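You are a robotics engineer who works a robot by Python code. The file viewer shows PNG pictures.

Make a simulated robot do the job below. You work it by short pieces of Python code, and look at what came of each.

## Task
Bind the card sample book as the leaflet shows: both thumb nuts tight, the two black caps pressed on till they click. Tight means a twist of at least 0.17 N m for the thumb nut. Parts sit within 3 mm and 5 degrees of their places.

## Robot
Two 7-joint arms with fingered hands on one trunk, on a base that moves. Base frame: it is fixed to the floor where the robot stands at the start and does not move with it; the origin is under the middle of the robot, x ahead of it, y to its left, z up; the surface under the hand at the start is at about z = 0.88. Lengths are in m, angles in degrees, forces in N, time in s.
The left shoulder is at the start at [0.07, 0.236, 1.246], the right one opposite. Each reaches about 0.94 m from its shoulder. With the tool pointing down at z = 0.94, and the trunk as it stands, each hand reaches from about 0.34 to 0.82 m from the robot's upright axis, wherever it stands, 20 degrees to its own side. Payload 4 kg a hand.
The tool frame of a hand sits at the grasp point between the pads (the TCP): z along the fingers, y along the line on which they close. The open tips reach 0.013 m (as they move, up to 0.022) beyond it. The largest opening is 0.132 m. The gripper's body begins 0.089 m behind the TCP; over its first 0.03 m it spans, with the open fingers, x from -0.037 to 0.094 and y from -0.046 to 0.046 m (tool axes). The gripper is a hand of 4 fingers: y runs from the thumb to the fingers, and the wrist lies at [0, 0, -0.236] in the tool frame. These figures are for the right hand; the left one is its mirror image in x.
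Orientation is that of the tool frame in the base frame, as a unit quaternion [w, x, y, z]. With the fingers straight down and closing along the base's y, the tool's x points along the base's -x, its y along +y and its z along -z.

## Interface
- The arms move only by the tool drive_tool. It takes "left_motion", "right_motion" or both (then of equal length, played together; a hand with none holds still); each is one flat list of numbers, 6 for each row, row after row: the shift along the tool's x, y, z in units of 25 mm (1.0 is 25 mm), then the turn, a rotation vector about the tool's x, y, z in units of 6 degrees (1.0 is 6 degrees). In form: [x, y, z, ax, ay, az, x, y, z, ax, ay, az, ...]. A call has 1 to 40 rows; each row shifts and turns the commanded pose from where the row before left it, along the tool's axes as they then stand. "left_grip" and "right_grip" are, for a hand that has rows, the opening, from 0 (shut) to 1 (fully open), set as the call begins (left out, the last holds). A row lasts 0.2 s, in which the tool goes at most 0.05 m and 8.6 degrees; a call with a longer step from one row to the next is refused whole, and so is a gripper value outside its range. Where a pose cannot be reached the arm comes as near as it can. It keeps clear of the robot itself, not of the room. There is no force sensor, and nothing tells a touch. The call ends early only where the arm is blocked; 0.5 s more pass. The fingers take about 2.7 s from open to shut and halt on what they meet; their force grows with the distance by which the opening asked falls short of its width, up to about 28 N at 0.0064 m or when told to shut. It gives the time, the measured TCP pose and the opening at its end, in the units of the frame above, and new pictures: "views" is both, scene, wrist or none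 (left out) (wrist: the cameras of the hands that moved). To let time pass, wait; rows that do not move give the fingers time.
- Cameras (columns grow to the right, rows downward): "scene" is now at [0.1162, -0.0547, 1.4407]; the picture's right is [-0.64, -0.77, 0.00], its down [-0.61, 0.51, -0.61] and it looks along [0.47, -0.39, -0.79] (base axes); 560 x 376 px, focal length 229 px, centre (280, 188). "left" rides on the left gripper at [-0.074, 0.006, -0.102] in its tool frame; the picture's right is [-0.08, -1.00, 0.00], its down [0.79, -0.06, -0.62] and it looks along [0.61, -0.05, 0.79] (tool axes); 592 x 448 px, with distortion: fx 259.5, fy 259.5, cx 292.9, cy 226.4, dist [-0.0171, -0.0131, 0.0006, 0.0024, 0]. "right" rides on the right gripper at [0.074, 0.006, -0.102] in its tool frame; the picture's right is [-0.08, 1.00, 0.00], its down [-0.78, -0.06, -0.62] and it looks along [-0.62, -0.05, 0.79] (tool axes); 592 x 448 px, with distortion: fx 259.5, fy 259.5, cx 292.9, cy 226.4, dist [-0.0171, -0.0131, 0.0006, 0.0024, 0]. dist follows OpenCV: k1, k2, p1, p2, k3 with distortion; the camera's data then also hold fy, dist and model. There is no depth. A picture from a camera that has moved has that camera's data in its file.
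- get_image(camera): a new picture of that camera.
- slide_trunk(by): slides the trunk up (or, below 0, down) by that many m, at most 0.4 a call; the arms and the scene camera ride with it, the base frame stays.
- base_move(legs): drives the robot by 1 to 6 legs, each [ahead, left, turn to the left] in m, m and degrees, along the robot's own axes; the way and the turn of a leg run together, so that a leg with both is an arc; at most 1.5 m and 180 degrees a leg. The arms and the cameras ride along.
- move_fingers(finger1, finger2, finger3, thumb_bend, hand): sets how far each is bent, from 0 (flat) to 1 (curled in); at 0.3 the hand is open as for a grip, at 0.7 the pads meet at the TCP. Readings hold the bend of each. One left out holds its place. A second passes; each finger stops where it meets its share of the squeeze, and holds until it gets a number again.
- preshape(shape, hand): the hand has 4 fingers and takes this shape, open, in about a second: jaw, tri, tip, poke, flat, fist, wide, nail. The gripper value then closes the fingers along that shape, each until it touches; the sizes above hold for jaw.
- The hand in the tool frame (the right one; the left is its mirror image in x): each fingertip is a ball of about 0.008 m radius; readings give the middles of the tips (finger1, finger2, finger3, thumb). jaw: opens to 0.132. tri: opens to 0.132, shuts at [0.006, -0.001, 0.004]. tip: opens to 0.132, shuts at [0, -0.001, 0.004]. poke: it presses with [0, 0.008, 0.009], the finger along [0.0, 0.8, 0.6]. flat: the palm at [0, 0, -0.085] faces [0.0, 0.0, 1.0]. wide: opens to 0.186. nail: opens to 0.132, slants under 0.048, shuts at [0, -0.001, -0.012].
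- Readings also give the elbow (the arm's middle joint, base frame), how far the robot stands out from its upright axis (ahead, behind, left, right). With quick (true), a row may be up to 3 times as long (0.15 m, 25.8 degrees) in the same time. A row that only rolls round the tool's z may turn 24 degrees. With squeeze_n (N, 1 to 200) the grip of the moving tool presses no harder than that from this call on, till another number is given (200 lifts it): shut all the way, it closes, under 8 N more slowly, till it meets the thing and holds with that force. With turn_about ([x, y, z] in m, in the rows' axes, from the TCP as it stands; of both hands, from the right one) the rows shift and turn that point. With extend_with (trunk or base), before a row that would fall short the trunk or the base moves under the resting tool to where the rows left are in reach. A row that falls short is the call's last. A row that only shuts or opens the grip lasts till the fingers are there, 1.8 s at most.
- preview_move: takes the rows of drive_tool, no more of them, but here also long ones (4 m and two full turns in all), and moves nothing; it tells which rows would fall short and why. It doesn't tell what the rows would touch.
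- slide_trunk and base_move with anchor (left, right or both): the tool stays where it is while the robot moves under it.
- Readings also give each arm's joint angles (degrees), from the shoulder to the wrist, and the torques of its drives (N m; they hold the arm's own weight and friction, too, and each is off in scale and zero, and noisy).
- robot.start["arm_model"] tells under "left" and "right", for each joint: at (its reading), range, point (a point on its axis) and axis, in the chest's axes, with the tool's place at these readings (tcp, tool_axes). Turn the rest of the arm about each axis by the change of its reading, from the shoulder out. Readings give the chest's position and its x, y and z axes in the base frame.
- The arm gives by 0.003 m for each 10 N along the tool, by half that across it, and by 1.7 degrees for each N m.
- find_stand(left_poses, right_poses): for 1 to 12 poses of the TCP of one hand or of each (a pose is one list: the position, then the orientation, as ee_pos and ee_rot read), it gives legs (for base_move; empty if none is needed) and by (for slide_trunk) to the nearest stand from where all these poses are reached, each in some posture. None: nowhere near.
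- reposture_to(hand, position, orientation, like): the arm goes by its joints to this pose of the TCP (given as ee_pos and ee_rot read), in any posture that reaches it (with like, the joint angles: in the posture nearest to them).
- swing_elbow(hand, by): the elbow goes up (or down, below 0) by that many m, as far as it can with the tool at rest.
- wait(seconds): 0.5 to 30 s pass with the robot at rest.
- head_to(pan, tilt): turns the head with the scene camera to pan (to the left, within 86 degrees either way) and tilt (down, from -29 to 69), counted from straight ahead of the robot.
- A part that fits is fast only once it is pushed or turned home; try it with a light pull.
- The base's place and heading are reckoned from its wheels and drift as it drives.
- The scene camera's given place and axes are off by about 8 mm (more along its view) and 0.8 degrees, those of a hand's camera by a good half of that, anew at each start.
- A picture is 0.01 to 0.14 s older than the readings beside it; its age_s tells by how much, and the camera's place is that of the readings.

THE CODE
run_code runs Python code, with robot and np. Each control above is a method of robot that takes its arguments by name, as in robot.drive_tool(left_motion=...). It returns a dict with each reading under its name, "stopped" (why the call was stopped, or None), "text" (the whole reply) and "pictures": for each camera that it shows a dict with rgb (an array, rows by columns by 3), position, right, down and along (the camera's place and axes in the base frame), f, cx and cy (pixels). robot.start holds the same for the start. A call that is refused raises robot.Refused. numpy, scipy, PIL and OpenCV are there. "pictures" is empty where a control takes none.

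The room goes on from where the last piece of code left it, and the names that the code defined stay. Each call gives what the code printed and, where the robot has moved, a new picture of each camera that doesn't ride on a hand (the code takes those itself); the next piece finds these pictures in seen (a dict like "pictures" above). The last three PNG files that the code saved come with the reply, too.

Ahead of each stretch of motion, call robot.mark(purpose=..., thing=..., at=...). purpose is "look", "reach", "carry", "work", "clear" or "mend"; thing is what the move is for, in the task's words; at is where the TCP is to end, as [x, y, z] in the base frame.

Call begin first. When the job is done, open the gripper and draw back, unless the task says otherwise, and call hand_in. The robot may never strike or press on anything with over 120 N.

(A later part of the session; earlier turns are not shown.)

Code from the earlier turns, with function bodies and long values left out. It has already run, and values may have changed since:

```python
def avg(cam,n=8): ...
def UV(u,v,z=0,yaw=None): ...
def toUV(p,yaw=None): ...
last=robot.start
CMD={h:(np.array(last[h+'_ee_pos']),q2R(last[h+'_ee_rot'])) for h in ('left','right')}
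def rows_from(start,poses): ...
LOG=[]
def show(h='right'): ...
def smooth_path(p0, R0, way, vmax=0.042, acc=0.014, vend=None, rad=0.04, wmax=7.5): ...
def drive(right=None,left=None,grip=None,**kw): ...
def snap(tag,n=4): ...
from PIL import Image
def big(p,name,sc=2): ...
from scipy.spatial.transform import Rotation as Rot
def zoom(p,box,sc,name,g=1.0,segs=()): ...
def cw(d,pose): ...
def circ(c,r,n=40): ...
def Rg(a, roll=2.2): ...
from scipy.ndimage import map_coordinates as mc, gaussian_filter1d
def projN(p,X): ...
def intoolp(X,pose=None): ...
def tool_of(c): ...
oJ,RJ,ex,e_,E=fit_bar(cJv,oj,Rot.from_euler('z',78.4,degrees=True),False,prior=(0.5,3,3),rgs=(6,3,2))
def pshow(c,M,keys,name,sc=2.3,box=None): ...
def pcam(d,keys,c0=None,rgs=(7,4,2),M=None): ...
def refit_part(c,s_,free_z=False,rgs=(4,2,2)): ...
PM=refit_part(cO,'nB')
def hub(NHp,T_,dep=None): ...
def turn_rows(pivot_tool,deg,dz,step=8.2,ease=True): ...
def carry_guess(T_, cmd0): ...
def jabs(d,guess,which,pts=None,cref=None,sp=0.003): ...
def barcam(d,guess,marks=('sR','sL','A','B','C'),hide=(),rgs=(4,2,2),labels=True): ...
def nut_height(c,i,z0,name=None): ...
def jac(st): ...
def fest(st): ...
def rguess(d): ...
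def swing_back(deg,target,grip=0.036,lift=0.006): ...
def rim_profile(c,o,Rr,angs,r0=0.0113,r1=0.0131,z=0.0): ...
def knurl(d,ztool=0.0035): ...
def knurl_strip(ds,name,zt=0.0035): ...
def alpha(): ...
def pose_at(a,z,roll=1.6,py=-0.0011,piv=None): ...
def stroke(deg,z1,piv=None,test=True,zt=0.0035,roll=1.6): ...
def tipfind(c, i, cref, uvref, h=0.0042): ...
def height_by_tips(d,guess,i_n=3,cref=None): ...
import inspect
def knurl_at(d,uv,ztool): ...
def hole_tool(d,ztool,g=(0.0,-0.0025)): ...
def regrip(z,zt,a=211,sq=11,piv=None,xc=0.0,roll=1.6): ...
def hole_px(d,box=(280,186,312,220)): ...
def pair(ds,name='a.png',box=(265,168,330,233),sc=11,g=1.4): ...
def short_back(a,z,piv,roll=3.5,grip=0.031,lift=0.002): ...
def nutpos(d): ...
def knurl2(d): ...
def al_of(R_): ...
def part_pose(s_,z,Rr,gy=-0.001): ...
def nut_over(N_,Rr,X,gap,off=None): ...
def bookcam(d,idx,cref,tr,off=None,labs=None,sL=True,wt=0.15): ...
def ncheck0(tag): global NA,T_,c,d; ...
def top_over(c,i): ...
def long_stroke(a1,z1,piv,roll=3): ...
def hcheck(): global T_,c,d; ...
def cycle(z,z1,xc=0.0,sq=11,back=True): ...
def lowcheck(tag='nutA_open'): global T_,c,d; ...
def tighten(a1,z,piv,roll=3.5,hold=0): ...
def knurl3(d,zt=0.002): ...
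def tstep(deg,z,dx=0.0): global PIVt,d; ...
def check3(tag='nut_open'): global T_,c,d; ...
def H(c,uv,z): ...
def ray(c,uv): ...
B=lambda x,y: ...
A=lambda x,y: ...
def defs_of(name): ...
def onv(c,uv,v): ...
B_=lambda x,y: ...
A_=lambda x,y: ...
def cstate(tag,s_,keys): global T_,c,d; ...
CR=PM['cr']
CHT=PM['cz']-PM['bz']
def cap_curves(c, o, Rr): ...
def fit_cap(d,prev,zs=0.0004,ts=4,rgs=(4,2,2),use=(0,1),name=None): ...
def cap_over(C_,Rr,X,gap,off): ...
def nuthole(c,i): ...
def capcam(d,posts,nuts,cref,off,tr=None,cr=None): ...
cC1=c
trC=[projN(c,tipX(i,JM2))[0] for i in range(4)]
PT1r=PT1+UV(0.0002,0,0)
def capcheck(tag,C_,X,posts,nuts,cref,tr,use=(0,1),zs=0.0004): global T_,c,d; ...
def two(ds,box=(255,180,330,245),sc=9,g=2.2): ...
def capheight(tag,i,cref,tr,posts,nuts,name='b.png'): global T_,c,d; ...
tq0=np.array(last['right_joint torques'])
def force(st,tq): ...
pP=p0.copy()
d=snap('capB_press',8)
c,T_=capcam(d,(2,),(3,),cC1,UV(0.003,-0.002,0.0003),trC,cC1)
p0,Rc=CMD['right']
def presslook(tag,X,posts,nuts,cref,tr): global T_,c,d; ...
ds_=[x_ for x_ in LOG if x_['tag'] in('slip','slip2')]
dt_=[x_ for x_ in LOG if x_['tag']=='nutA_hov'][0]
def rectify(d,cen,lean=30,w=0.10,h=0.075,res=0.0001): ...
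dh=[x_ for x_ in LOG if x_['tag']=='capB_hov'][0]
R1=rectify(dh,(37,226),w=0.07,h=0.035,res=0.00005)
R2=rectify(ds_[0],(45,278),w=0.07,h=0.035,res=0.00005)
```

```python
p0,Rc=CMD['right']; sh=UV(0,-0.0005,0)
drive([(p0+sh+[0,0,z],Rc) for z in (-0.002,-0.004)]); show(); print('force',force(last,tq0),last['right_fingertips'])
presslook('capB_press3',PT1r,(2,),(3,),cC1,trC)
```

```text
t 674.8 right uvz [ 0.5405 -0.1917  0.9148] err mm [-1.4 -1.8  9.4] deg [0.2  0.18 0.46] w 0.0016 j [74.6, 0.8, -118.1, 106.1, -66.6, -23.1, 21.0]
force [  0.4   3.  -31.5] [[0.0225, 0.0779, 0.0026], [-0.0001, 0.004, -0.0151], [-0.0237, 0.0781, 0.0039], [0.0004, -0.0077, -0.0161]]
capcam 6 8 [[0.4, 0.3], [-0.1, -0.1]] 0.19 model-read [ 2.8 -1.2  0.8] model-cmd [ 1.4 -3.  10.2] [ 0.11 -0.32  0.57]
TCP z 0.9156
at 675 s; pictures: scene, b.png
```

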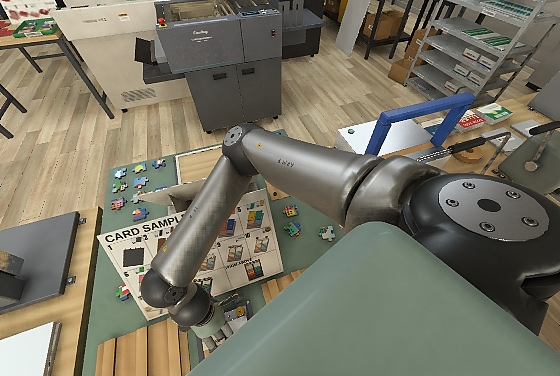

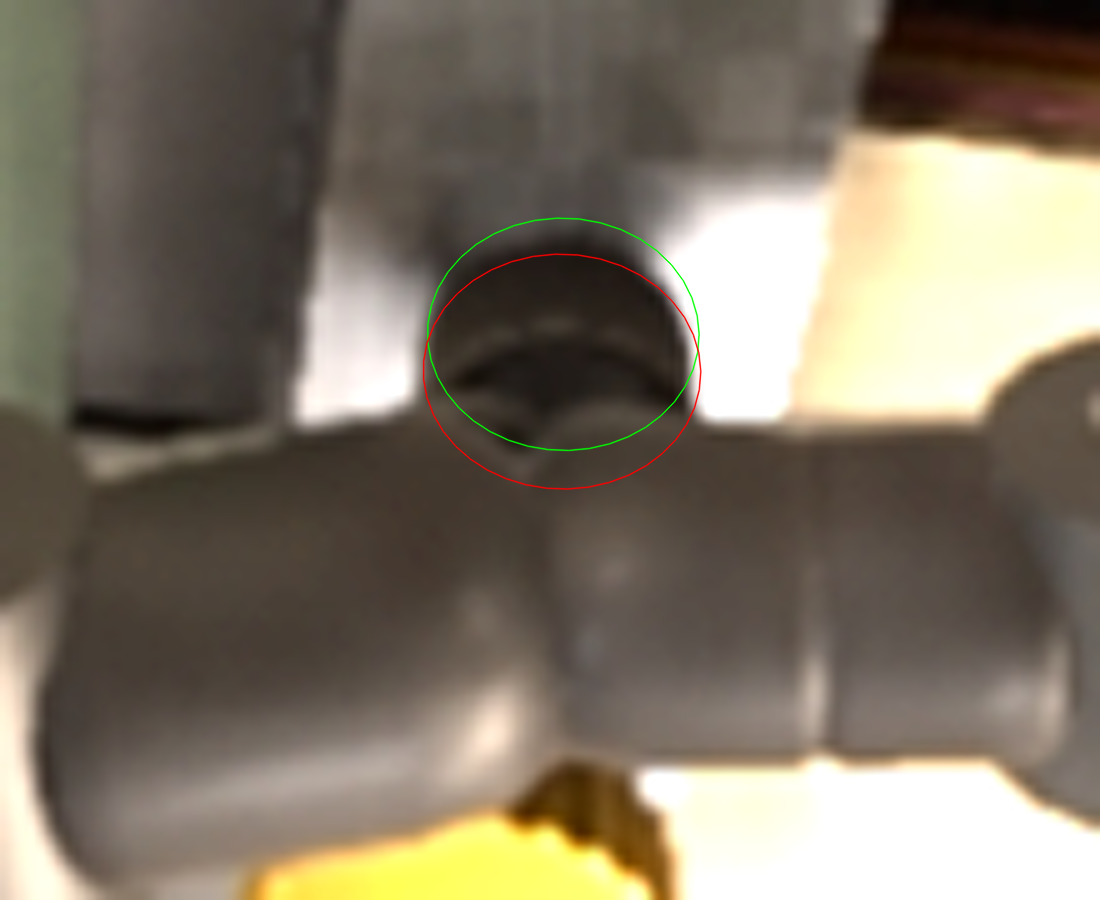

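```python
p0,Rc=CMD['right']; sh=UV(0,-0.0004,0)
drive([(p0+sh+[0,0,z],Rc) for z in (-0.002,-0.004,-0.006)]); show(); print('force',force(last,tq0),last['right_fingertips'])
presslook('capB_press4',PT1r,(2,),(3,),cC1,trC)
```

```text
t 675.6 right uvz [ 0.5392 -0.1902  0.9133] err mm [-2.7  0.  13.9] deg [0.1  0.24 0.3 ] w 0.0046 j [74.4, 0.9, -118.2, 105.9, -66.4, -23.3, 20.6]
force [ -1.1   2.7 -43.6] [[0.0225, 0.0779, 0.0026], [0.0001, 0.0043, -0.0163], [-0.0237, 0.0781, 0.0039], [0.0003, -0.0079, -0.0164]]
capcam 5 7 [[0.4, 0.2], [-0.1, -0.2]] 0.12 model-read [ 3.8 -2.7  0.7] model-cmd [ 1.2 -2.7 14.6] [ 0.11 -0.39  0.55]
TCP z 0.9140
at 676 s; pictures: scene, b.png
```

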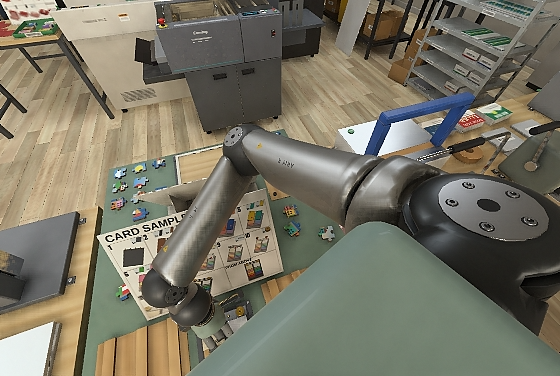

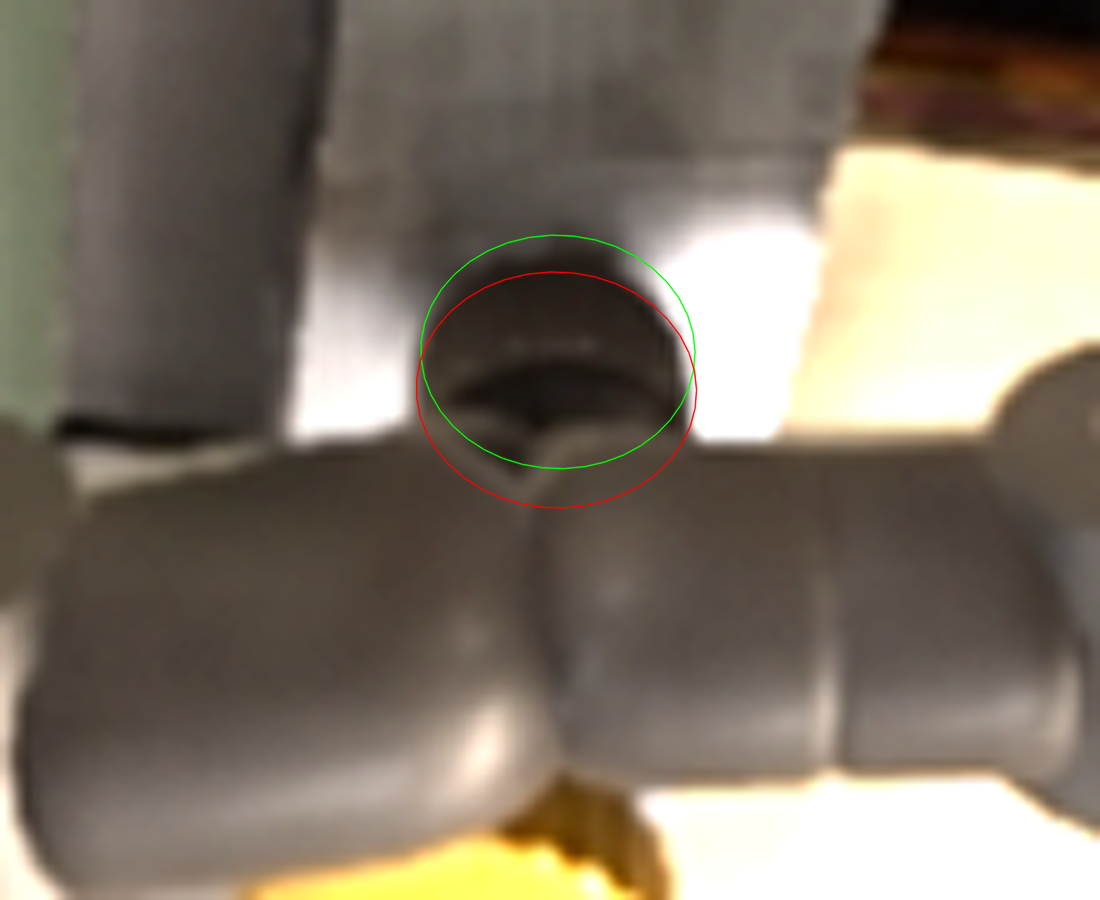

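```python
p0,Rc=CMD['right']; p1=pP+UV(0.0,0.0003,-0.002)
drive([(p0+(p1-p0)*b,Rc) for b in (0.2,0.5,0.8,1)]); show()
drive([CMD['right']],None,0.024/0.132,squeeze_n=4); show()
cref_=cC1
o=capheight('capB_home',1,cC1,trC,(2,),(3,)); big(d['p'],'a.png',2)
```

```text
t 676.8 right uvz [ 0.5397 -0.191   0.9245] err mm [-2.  -1.3  0.1] deg [-0.12  0.11  0.3 ] w 0.0 j [75.4, 0.8, -117.1, 107.6, -68.2, -22.7, 22.8]
t 678.0 right uvz [ 0.5401 -0.1906  0.9241] err mm [-1.6 -0.9 -0.3] deg [-0.12  0.11  0.3 ] w 0.0223 j [75.4, 0.7, -117.2, 107.4, -68.2, -22.7, 22.7]
capcam 11 13 [[0.4, 0.2], [-0.2, -0.1]] 0.19 model-read [ 3.3 -1.8 -0.2] model-cmd [ 1.7 -2.7 -0.6] [-0.05 -0.26  0.37]
cap underside over bar 2.08 side -0.19 [np.float64(0.08), np.float64(-0.07), np.float64(-0.4)] [22, 14, 12] top in tool [ 0.6 -0.8  2.5] TCP z 0.9239 [16.43, -3.44, 7.78, 4.17, -0.03, 0.08, 0.11] [[0.0228, 0.1024, -0.0127], [0.0, 0.0205, -0.0108], [-0.0234, 0.103, -0.0123], [0.0001, -0.0214, -0.0137]]
at 678 s; pictures: scene, b.png, a.png
```

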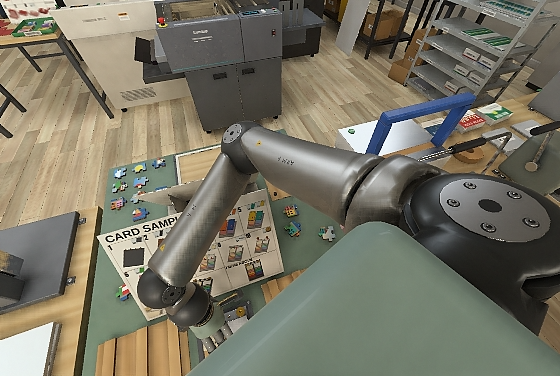

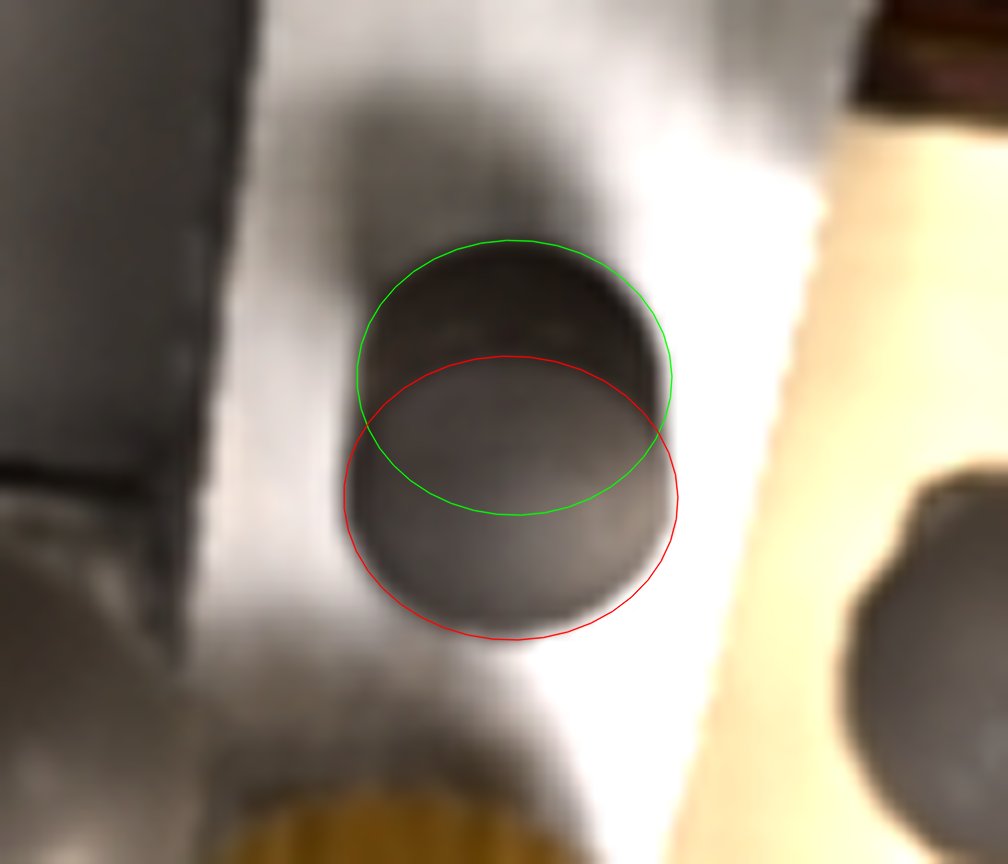

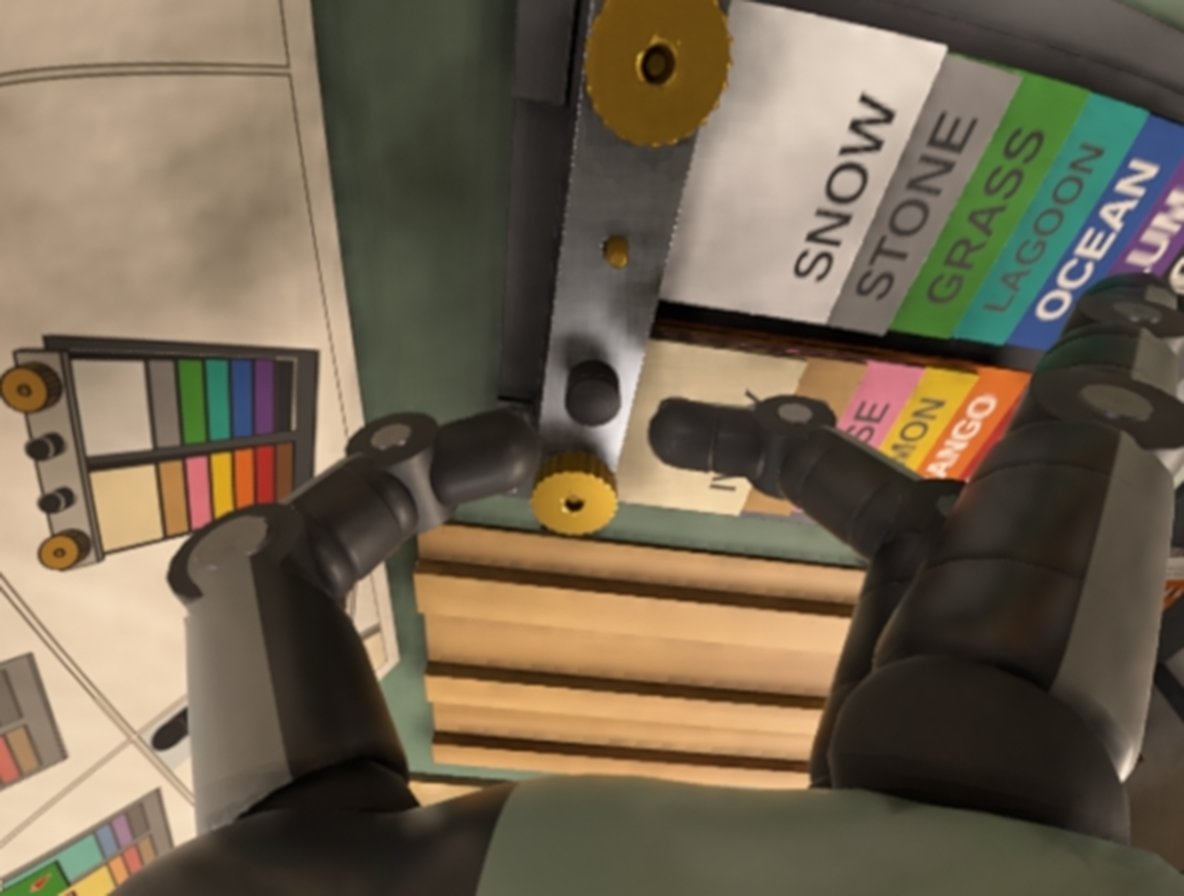

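```python
def pullcheck(i,X,posts,nuts,cref,tr,top_tool,zT):
    p0,Rc=CMD['right']; p1=p0+Rc.apply([top_tool[0]*0.7,(top_tool[1]+0.0025)*0.7,0]); p1[2]=p0[2]+(0.9090-zT)
    drive([(p0+(p1-p0)*np.array([b2,b2,b]),Rc) for b,b2 in ((0.25,0.5),(0.6,0.9),(0.88,1),(1,1))]); show()
    drive([CMD['right']],None,0.0,squeeze_n=3); show(); tq=np.array(last['right_joint torques']); print(last['right_fingertips'])
    presslook('cap_pull0',X,posts,nuts,cref,tr); d0_=d; c0_=c
    p0=CMD['right'][0]; drive([(p0+[0,0,z],Rc) for z in (0.0017,0.0038)]); show(); print('force',force(last,tq),last['right_fingertips'])
    presslook('cap_pull1',X,posts,nuts,cref,tr)
    ims=[]
    for c_ in (c0_,c):
        zoom(c_,(255,170,335,250),9,'a.png',2.2,[(circ(np.r_[X[:2],oJ[2]+0.0021+z],CR),col) for z,col in ((0,(0,255,0)),(CHT,(255,0,0)))]); ims.append(np.array(Image.open('a.png').convert('RGB')))
    Image.fromarray(np.hstack(ims)).save('a.png')
pullcheck(1,PT1r,(2,),(3,),cC1,trC,(0.0006,-0.0008),0.9239)
```

```text
t 679.3 right uvz [ 0.5388 -0.1896  0.908 ] err mm [-1.8  0.7 -1.5] deg [-0.12  0.11  0.3 ] w 0.0225 j [74.2, 0.4, -119.3, 105.5, -65.7, -23.6, 21.0]
t 680.6 right uvz [ 0.5385 -0.1899  0.9077] err mm [-2.1  0.5 -1.8] deg [-0.12  0.11  0.3 ] w 0.0114 j [74.1, 0.3, -119.3, 105.5, -65.7, -23.6, 21.0]
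[[0.0224, 0.0984, -0.0074], [-0.0009, 0.0119, -0.0111], [-0.0231, 0.0982, -0.0082], [0.0003, -0.0173, -0.013]]
capcam 7 9 [[0.4, 0.4], [-0.1, -0.0]] 3.71 model-read [ 4.  -4.6  0.5] model-cmd [ 2.  -4.2 -1.3] [ 0.02 -0.46  0.36]
TCP z 0.9082
t 681.5 right uvz [ 0.5393 -0.1917  0.9133] err mm [-1.3 -1.3 -0. ] deg [-0.12  0.11  0.21] w 0.0097 j [74.5, 0.4, -118.9, 106.0, -66.2, -23.3, 21.5]
force [0.2 0.  1.1] [[0.0222, 0.094, -0.005], [0.0003, 0.0113, -0.011], [-0.0228, 0.0906, -0.0039], [0.0001, -0.0155, -0.0133]]
capcam 7 9 [[0.4, 0.4], [-0.1, -0.1]] 3.74 model-read [ 3.4 -2.7 -0.9] model-cmd [ 2.1 -4.  -0.9] [-0.12 -0.51  0.31]
TCP z 0.9124
at 681 s; pictures: scene, b.png, a.png
```

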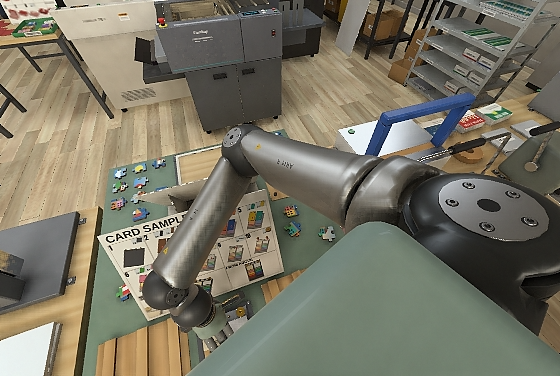

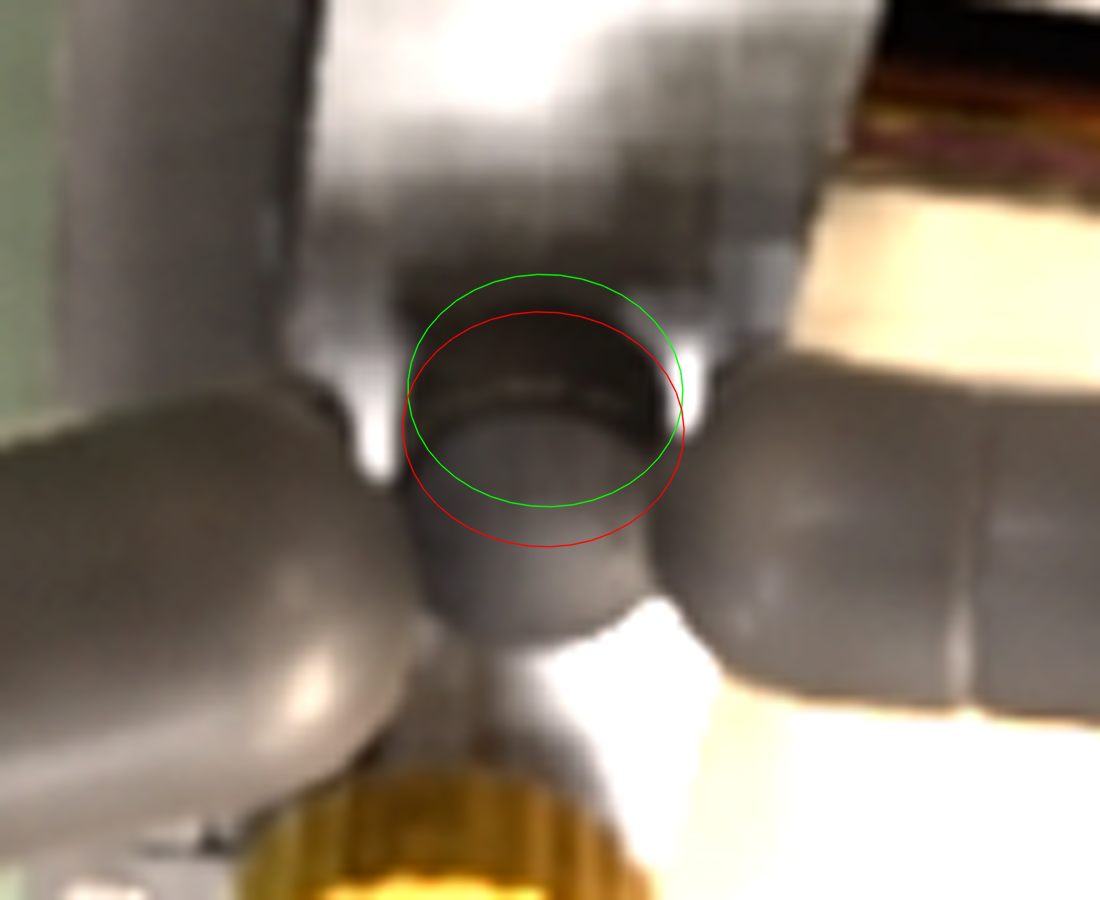

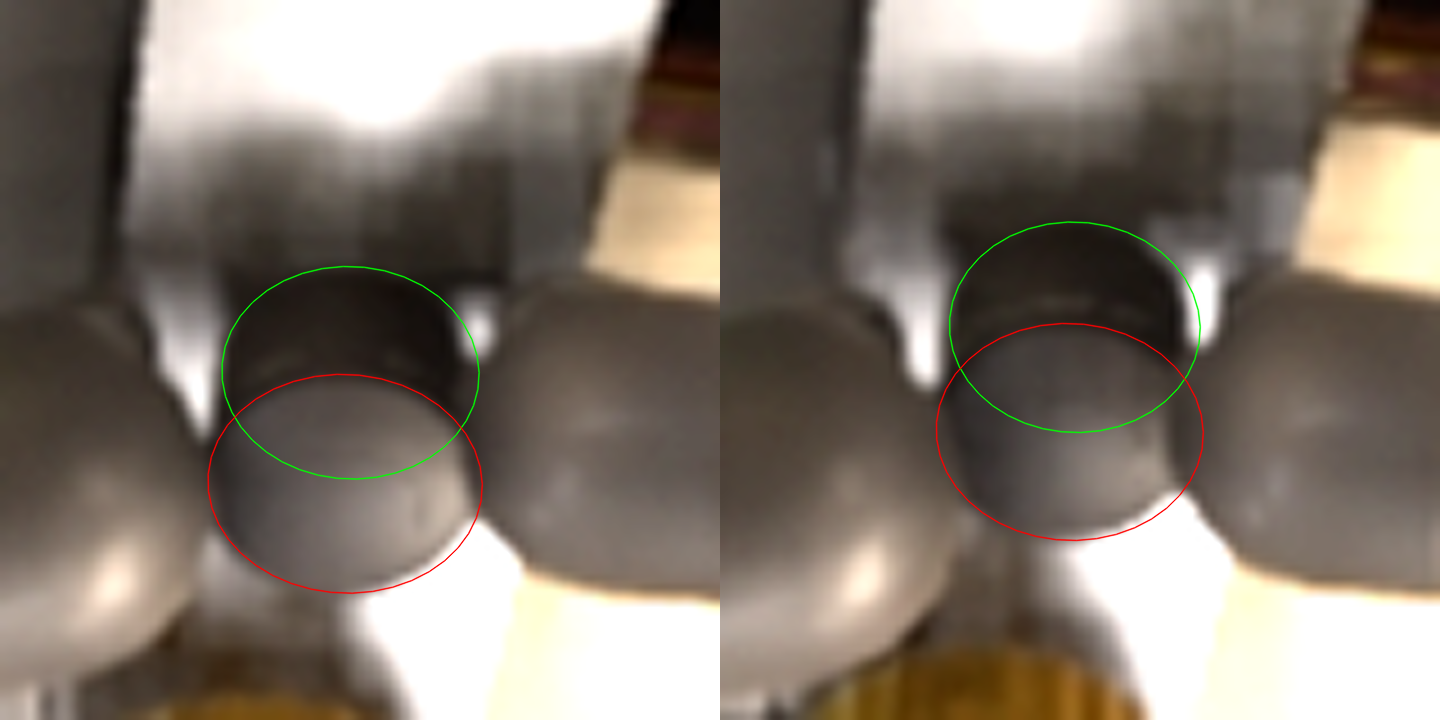

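```python
PIT=Rot.from_euler('y',-4,degrees=True); RAc=Rg(62,-0.7)*PIT
X=UV(PM['cAu'],PM['cAv'],0)-UV(-0.0007,-0.0008,0); pf=X-RAc.apply([0,-0.002,-0.011]); pf[2]=0.899; hov=(pf,RAc); print(toUV(pf),toUV(pf+RAc.apply([0,0,-0.236])))
p0,Rc=CMD['right']
robot.mark(purpose='reach',thing='black cap',at=[float(x_) for x_ in np.r_[pf[:2],0.883]])
st_=p0+[0,0,0.002]
way=[(p0+UV(0,-0.002,0.034),Rc),(UV(0.540,-0.30,0.953),Rc),(UV(0.555,-0.43,0.953),Rg(102,-0.7)),(UV(0.65,-0.545,0.952),Rg(94,-0.7)),(UV(0.83,-0.565,0.945),Rg(76,-0.7)*Rot.from_euler('y',-3,degrees=True)),(pf+UV(-0.004,-0.008,0.024),Rg(63,-0.7)*PIT),hov]
ps=[(p0,Rc),(st_,Rc)]+smooth_path(st_,Rc,way,rad=0.04,vmax=0.042,acc=0.009,vend=0.005,wmax=8.2)
t=robot.preview_move(right_motion=rows_from(CMD['right'],ps))['text']; print(t,len(ps)); assert 'every row' in t
print([toUV(p[0]).round(3).tolist() for p in ps[:8]])
```

```text
[ 0.9146 -0.4861  0.899 ] [ 0.9043 -0.4993  1.1344]
every row is in reach
right fingertips at the last pose, as now bent (base frame): [[0.705, -0.623, 0.901], [0.784, -0.659, 0.909], [0.738, -0.59, 0.902], [0.805, -0.676, 0.911]] 24
[[0.541, -0.19, 0.913], [0.541, -0.19, 0.915], [0.541, -0.191, 0.924], [0.541, -0.198, 0.939], [0.54, -0.221, 0.948], [0.54, -0.255, 0.951], [0.541, -0.295, 0.952], [0.544, -0.335, 0.953]]
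at 681 s; pictures: scene
```

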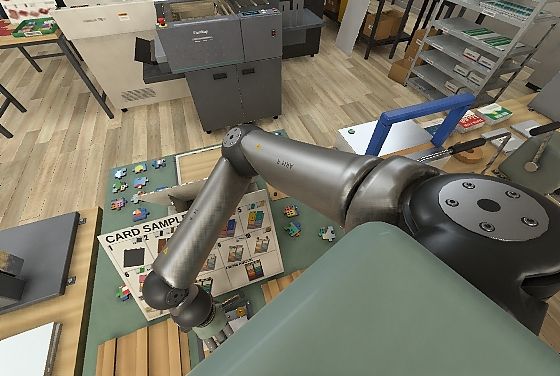

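```python
drive(ps,None,0.031/0.132,squeeze_n=4); show()
d=snap('capA_pre',6); big(d['p'],'a.png',2); print(last['right_fingertips'])
```

```text
t 688.5 right uvz [ 0.9139 -0.4866  0.8982] err mm [-0.7 -0.5 -0.8] deg [0.05 0.07 0.29] w 0.0317 j [74.5, 48.9, -109.8, 75.2, -52.9, -1.9, -15.0]
[[0.0235, 0.1026, -0.0123], [0.0008, 0.0244, -0.0105], [-0.0231, 0.1017, -0.0118], [0.0, -0.0251, -0.0116]]
at 689 s; pictures: scene, a.png
```

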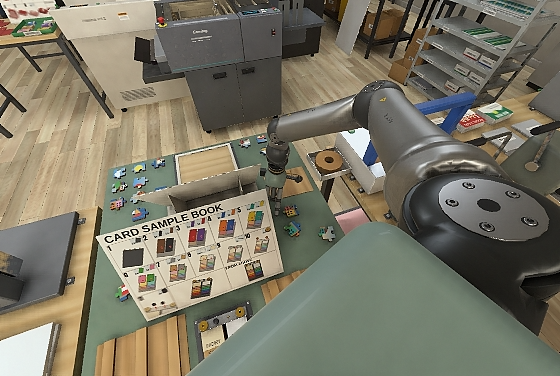

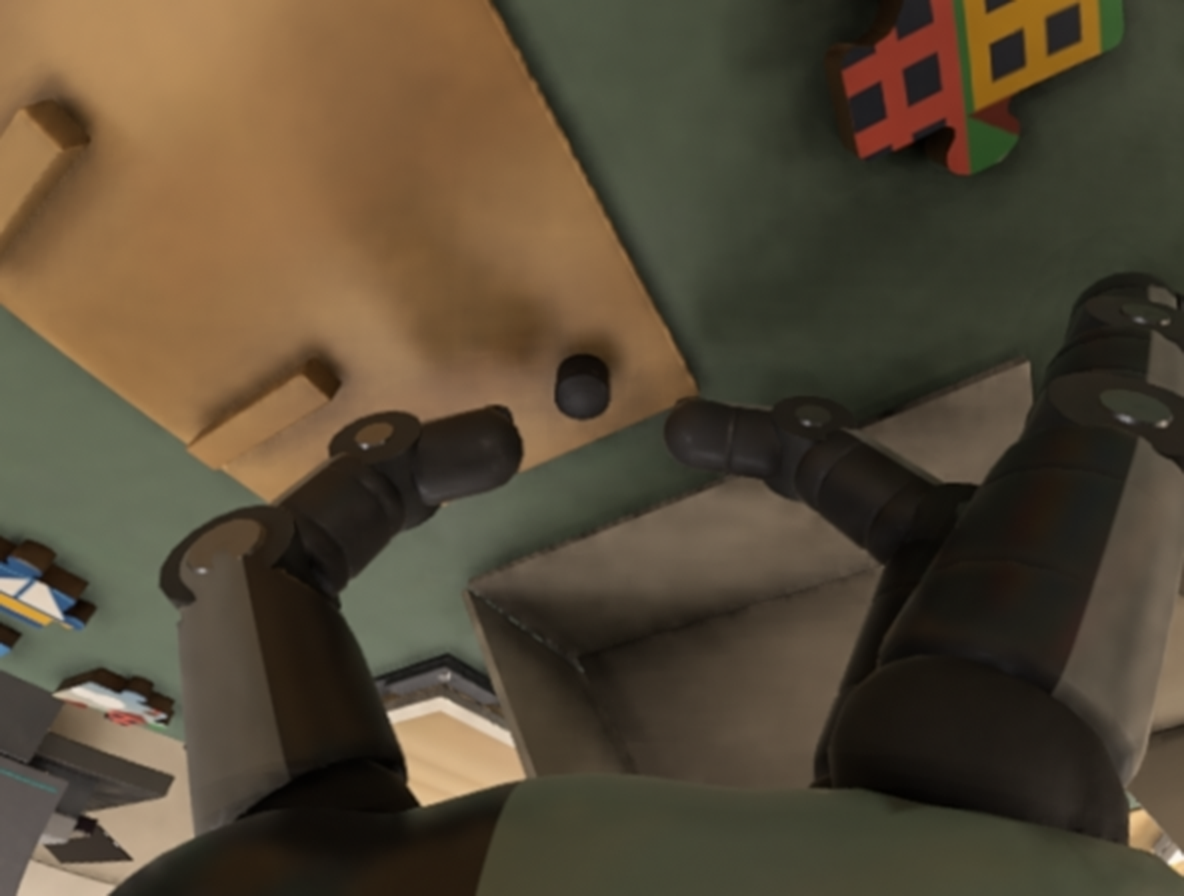

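```python
keysC=['e_near','e_far','e_left','cA','cbA']
g=(np.array(last['right_ee_pos'])+UV(-0.0007,-0.001,0.0),RAc); c=pcam(d,keysC,cw(d,g)); T_=tool_of(c)
print('tool model',toUV(T_[0]).round(4),'model-cmd',(toUV(T_[0]-CMD['right'][0])*1000).round(1),'model-read',(toUV(T_[0]-np.array(last['right_ee_pos']))*1000).round(1),np.degrees(toUV((T_[1]*RAc.inv()).as_rotvec())).round(2))
M=refit_part(c,'cA'); Xc=UV(M['cAu'],M['cAv'],M['cz'])
Tf=(np.r_[T_[0][:2],0.8826],T_[1]); print('cap top in tool at final height',(intoolp(Xc,Tf)*1000).round(2))
pshow(c,M,keysC,'a.png',2.6,(0,0,420,300))
s=robot.get_image(camera='scene')['pictures']['scene']; zoom(s,(225,110,335,230),9,'c.png',1.1)
```

```text
pcam [-0.0003  0.0019  0.      0.002   0.0009 -0.0038] 0.07 43
tool model [ 0.9127 -0.4858  0.8983] model-cmd [-1.9  0.3 -0.7] model-read [-1.3  0.8  0.1] [ 0.1   0.08 -0.22]
cA shift [-0. -0.  0.] 0.07 26
cap top in tool at final height [  0.35  -3.6  -11.83]
at 689 s; pictures: a.png, c.png
```

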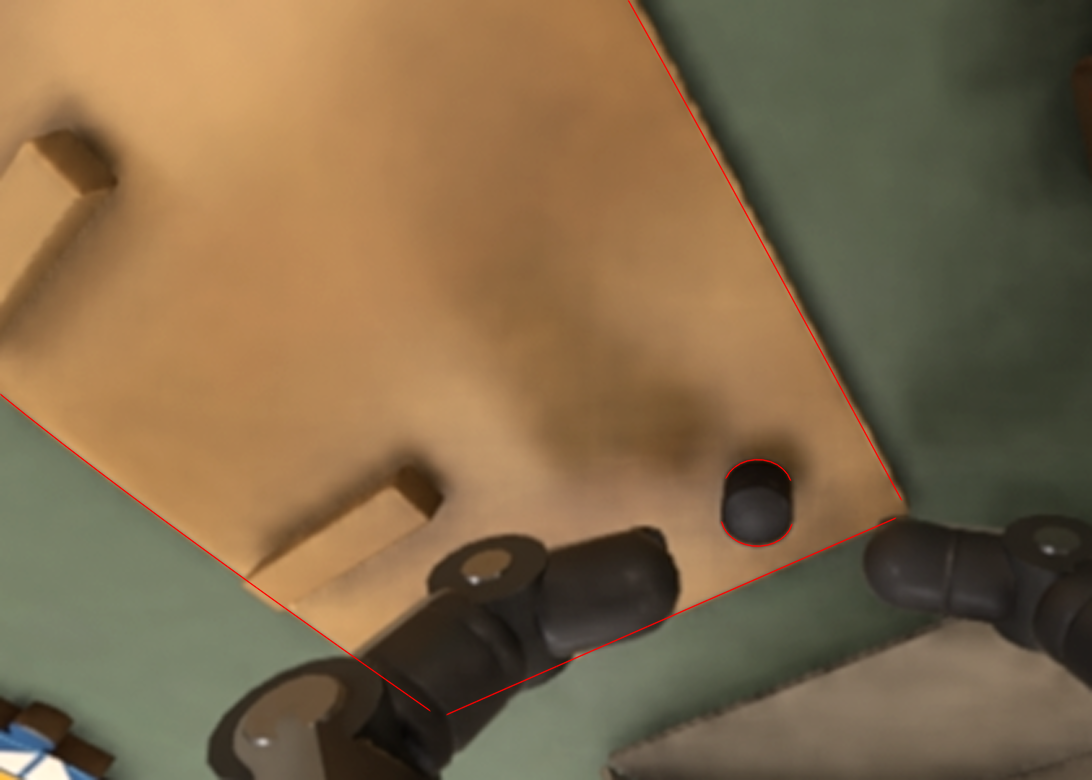

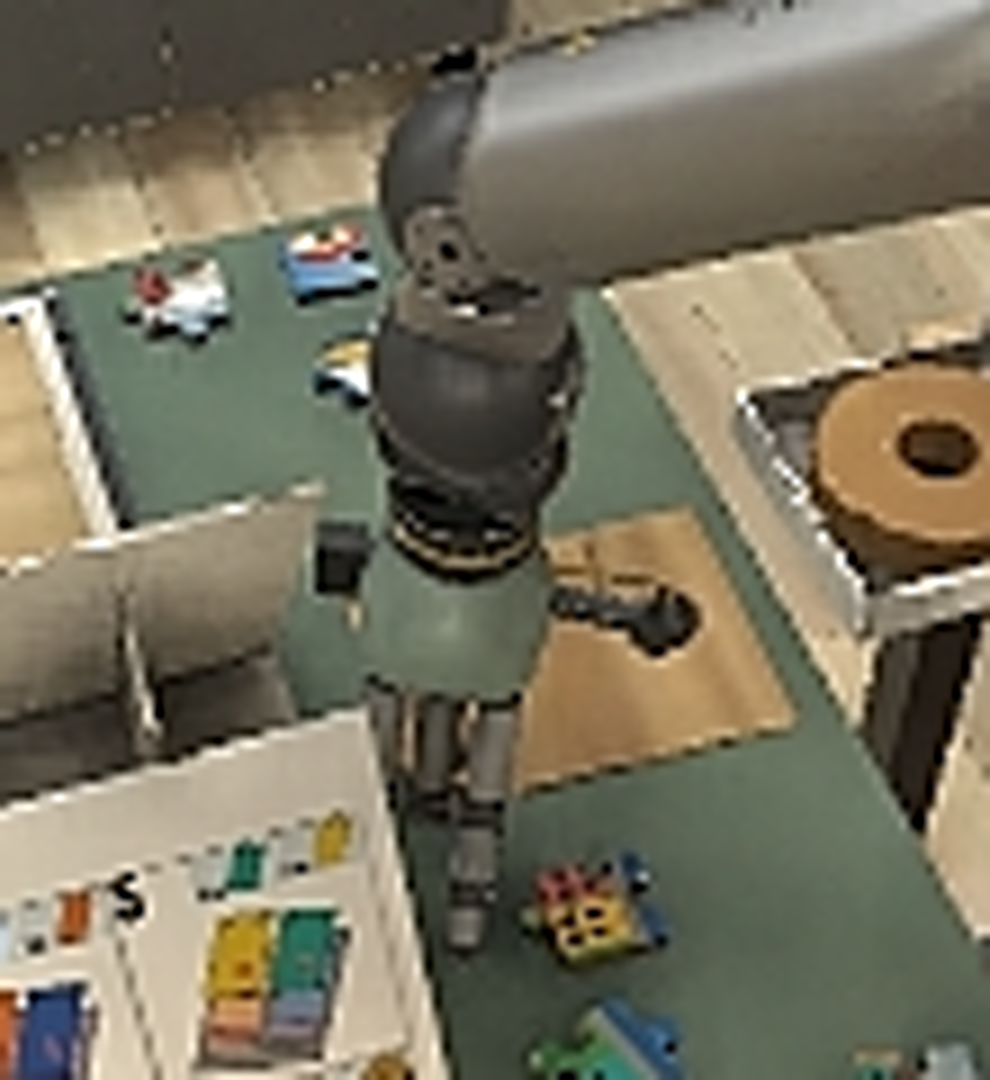

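```python
s=avg('scene',6) if 'scene' in inspect.getsource(avg) or True else s
print(toUV(np.array(s['position'])))
for nm,uv in (('easel top corner',(225+322/9,110+487/9)),('easel bottom',(225+278/9,110+655/9))):
    print(nm,[onv(s,uv,v) for v in (-0.42,-0.43)])
Tp=(np.array(last['right_ee_pos']),RAc)
for q in ([0,0,-0.236],[0,0,-0.138],[0,0,-0.089],[0.074,0.006,-0.102],[0,0,0],[-0.06,0,-0.12],[-0.06,-0.03,-0.12],[0,-0.075,-0.07]):
    print(q,projN(s,Tp[0]+Tp[1].apply(q)).round(1))
uvb=np.array((225+318/9,110+560/9)); o_=np.array(s['position']); r_=ray(s,uvb)
for dist in (0.70,0.74,0.78,0.82,0.86): X=o_+r_*dist; print(dist,toUV(X).round(3),(intoolp(X,Tp)*1000).round())
zoom(s,(245,135,305,200),16,'c.png',1.3)
dd=[x_ for x_ in LOG if x_['tag']=='slip'][0]
```

```text
[ 0.3964 -0.3275  1.6396]
easel top corner [array([ 0.7936, -0.42  ,  1.2118]), array([ 0.8365, -0.43  ,  1.1655])]
easel bottom [array([ 0.8946, -0.42  ,  1.0175]), array([ 0.9485, -0.43  ,  0.9502])]
[0, 0, -0.236] [[276.3 151.1]]
[0, 0, -0.138] [[274.8 171.1]]
[0, 0, -0.089] [[274.1 179.8]]
[0.074, 0.006, -0.102] [[294.2 181.9]]
[0, 0, 0] [[273.  193.5]]
[-0.06, 0, -0.12] [[258.  171.8]]
[-0.06, -0.03, -0.12] [[259.6 165.7]]
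[0, -0.075, -0.07] [[276.8 168.1]]
0.7 [ 0.85  -0.429  1.117] [ -36.   80. -217.]
0.74 [ 0.876 -0.435  1.087] [ -41.   55. -187.]
0.78 [ 0.902 -0.441  1.057] [ -46.   30. -156.]
0.82 [ 0.928 -0.447  1.027] [ -51.    5. -125.]
0.86 [ 0.954 -0.453  0.997] [-55. -21. -95.]
at 689 s; pictures: c.png
```

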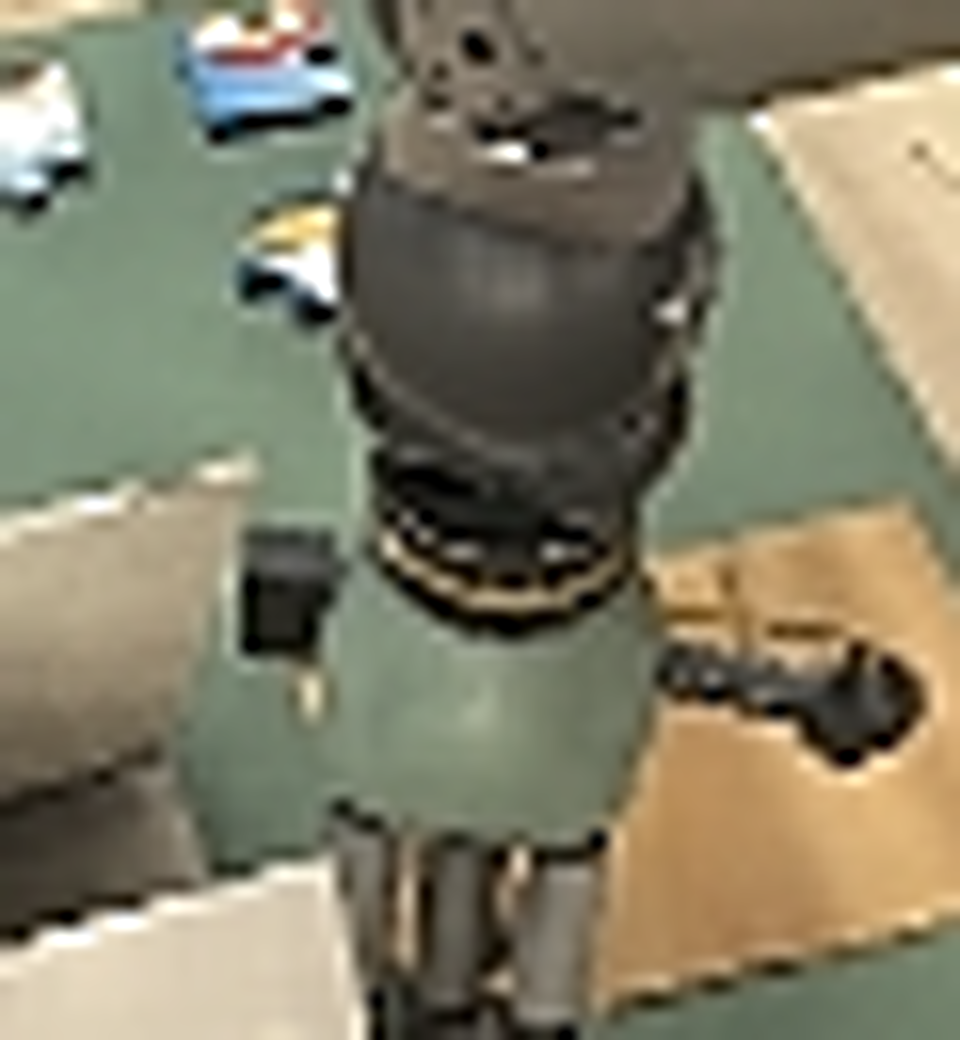

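```python
p0,Rc=CMD['right']; p1=p0+Rc.apply([0.0004,-0.0010,0]); p1[2]=0.8826
drive([(p0+(p1-p0)*np.array([b2,b2,b]),Rc) for b,b2 in ((0.2,0.4),(0.5,0.8),(0.78,1),(0.94,1),(1,1))]); show(); print(last['right_joint torques'])
top=cstate('capA_open','cA',keysC)
```

```text
t 689.9 right uvz [ 0.9142 -0.4865  0.8807] err mm [-1.1  0.5 -1.9] deg [0.05 0.07 0.29] w 0.0317 j [73.2, 47.3, -111.5, 72.3, -50.2, -0.8, -15.6]
[19.41, 2.29, 7.1, 1.51, -0.02, -0.01, 0.08]
pcam [ 0.0012 -0.0006  0.0016 -0.0002  0.006   0.0059] 0.09 49
cA shift [0.01 0.   0.  ] 0.07 26
tool z 0.8815 cap top in tool [ -0.6   -1.73 -12.93] balls over board [np.float64(6.8), np.float64(7.1), np.float64(9.4), np.float64(8.6)] [[0.0235, 0.1026, -0.0123], [0.0008, 0.0244, -0.0105], [-0.0231, 0.1017, -0.0118], [0.0, -0.0251, -0.0116]]
at 690 s; pictures: scene, b.png
```

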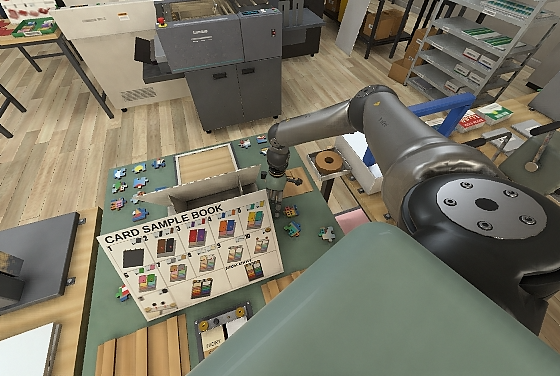

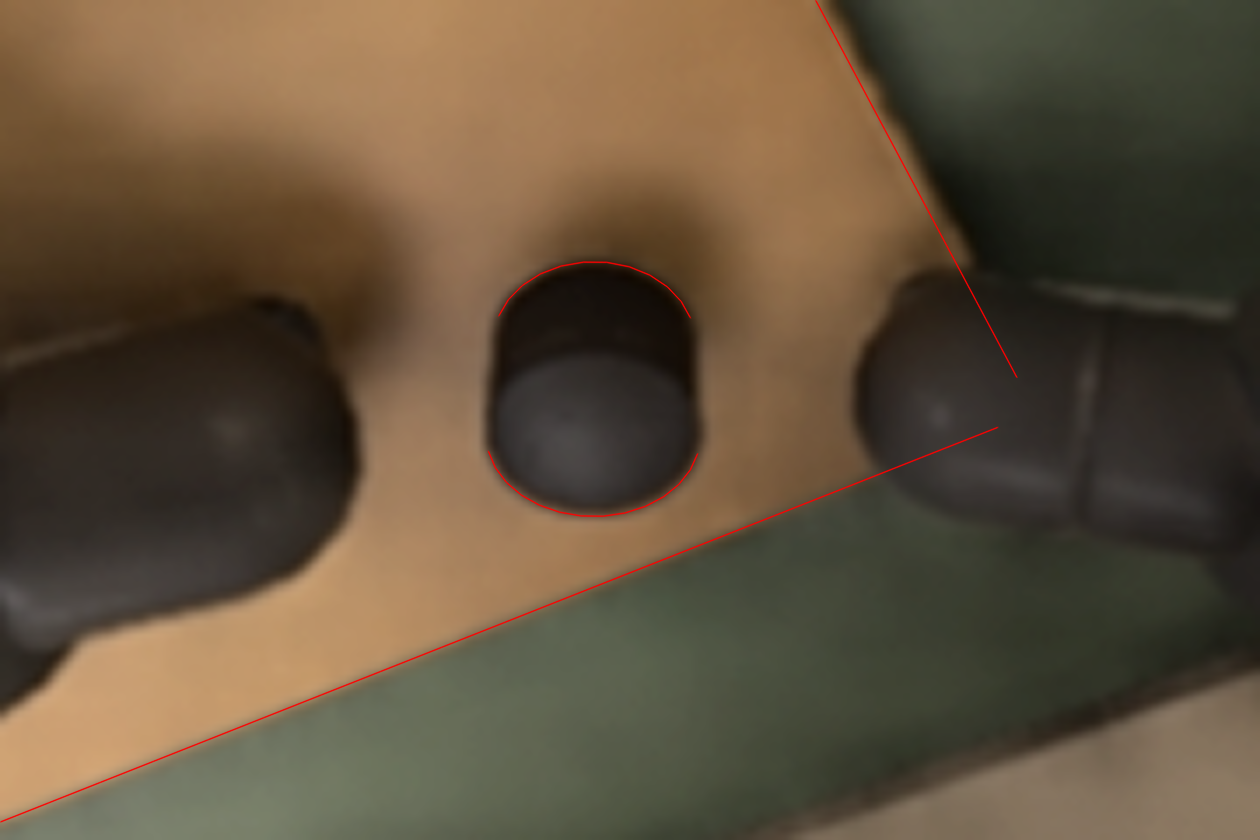

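```python
Topen=T_
drive([CMD['right']],None,0.0,squeeze_n=4); show(); print(last['right_fingertips'],last['right_bend'],last['right_joint torques'])
d=snap('capA_grip',8)
g=(np.array(last['right_ee_pos'])+(Topen[0]-np.array(LOG[-2]['st']['right_ee_pos'])),Topen[1]); cg=pcam(d,['e_near','e_far','e_left'],cw(d,g)); Tg=tool_of(cg); print('tool z',Tg[0][2])
o0=intoolp(UV(PM['cAu'],PM['cAv'],PM['bz']),Tg); print(o0*1000); o0[1]=-0.0034
CA0=fit_cap(d,(o0,Tg[1].inv()),zs=0.0001,ts=2,name='b.png')
```

```text
t 690.6 right uvz [ 0.9143 -0.4861  0.8809] err mm [-1.   0.8 -1.7] deg [0.05 0.07 0.29] w 0.0205 j [73.2, 47.2, -111.4, 72.3, -50.3, -0.8, -15.5]
[[0.0235, 0.1026, -0.0123], [0.0002, 0.0172, -0.0115], [-0.0231, 0.1017, -0.0118], [0.0, -0.0208, -0.0125]] [0.01, 0.7, 0.01, 0.54] [19.65, 1.47, 7.19, 1.32, 0.13, 0.03, 0.11]
pcam [-0.0003 -0.0008 -0.0003  0.0059 -0.0015 -0.0025] 0.05 21
tool z 0.8817695406375119
[ 0.0971 -1.4938 -2.8298]
capA_grip cap underside in tool [-0.04 -1.93 -2.83] axis tool [-4.1 -0.7] res 0.07 [22, 12]
at 691 s; pictures: scene, b.png
```

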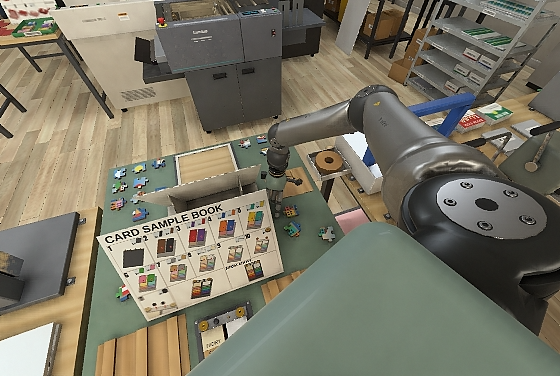

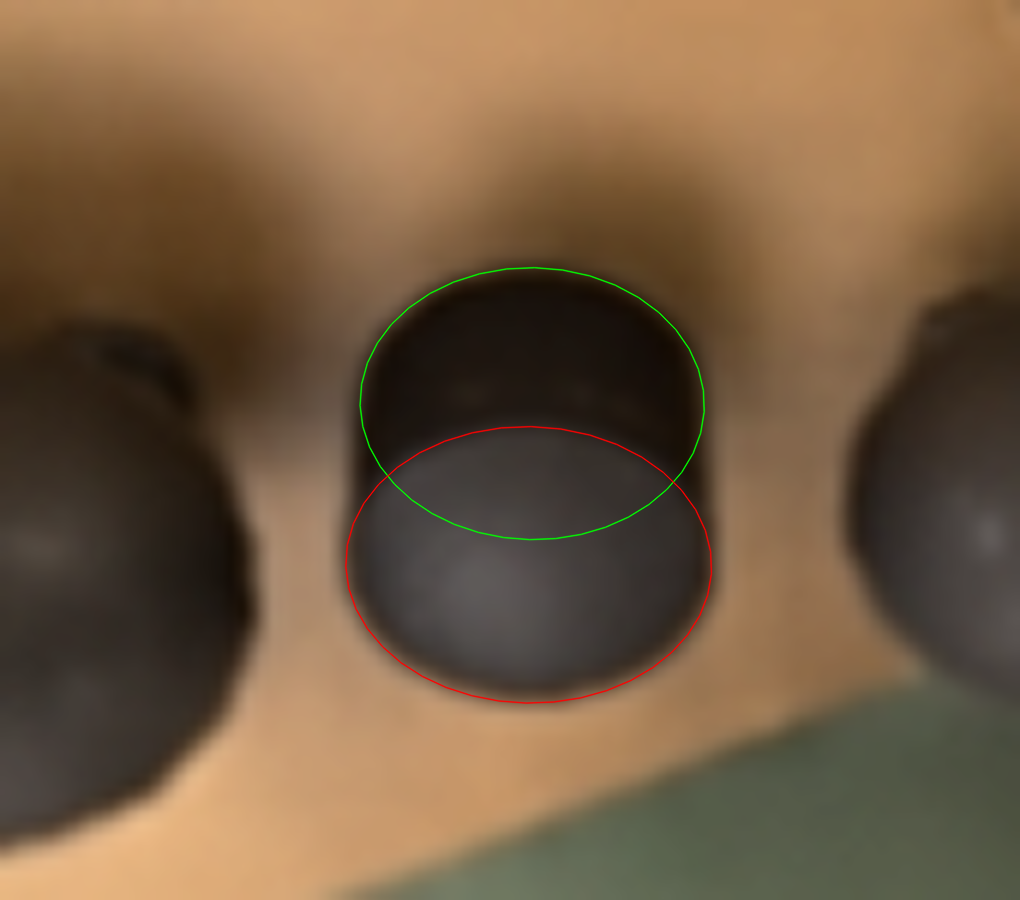

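```python
p0,Rc=CMD['right']; q=(p0+[0,0,0.0005],Rc)
drive([q]*5,None,0.0,squeeze_n=4); show(); print(last['right_fingertips'],last['right_bend'],last['right_joint torques'])
d=snap('capA_grip',8)
g=(np.array(last['right_ee_pos'])+(Topen[0]-np.array(LOG[-3]['st']['right_ee_pos'])),Topen[1]); cg=pcam(d,['e_near','e_far','e_left'],cw(d,g)); Tg=tool_of(cg); print('tool z',Tg[0][2])
o0=intoolp(UV(PM['cAu'],PM['cAv'],PM['bz']),Tg); print(o0*1000); o0[1]=-0.003
CA0=fit_cap(d,(o0,Tg[1].inv()),zs=0.0001,ts=2,name='b.png')
```

```text
t 691.9 right uvz [ 0.9127 -0.4881  0.8818] err mm [-2.6 -1.2 -1.3] deg [0.3  0.69 0.21] w 0.0091 j [73.2, 47.2, -111.4, 71.9, -50.5, 0.0, -15.8]
[[0.0229, 0.0951, -0.0058], [0.0, 0.0109, -0.0105], [-0.0225, 0.0949, -0.0055], [0.0006, -0.0178, -0.0118]] [0.08, 0.73, 0.08, 0.55] [19.55, 1.8, 6.72, -0.08, 0.27, -0.73, 0.06]
pcam [-0.0006  0.0008 -0.0007  0.0097  0.0004 -0.0057] 0.06 17
tool z 0.8824143377827468
[-1.1389 -3.3944 -2.0968]
capA_grip cap underside in tool [-0.74 -3.12 -2.2 ] axis tool [-4.5 -0.4] res 0.21 [22, 12]
at 692 s; pictures: scene, b.png
```

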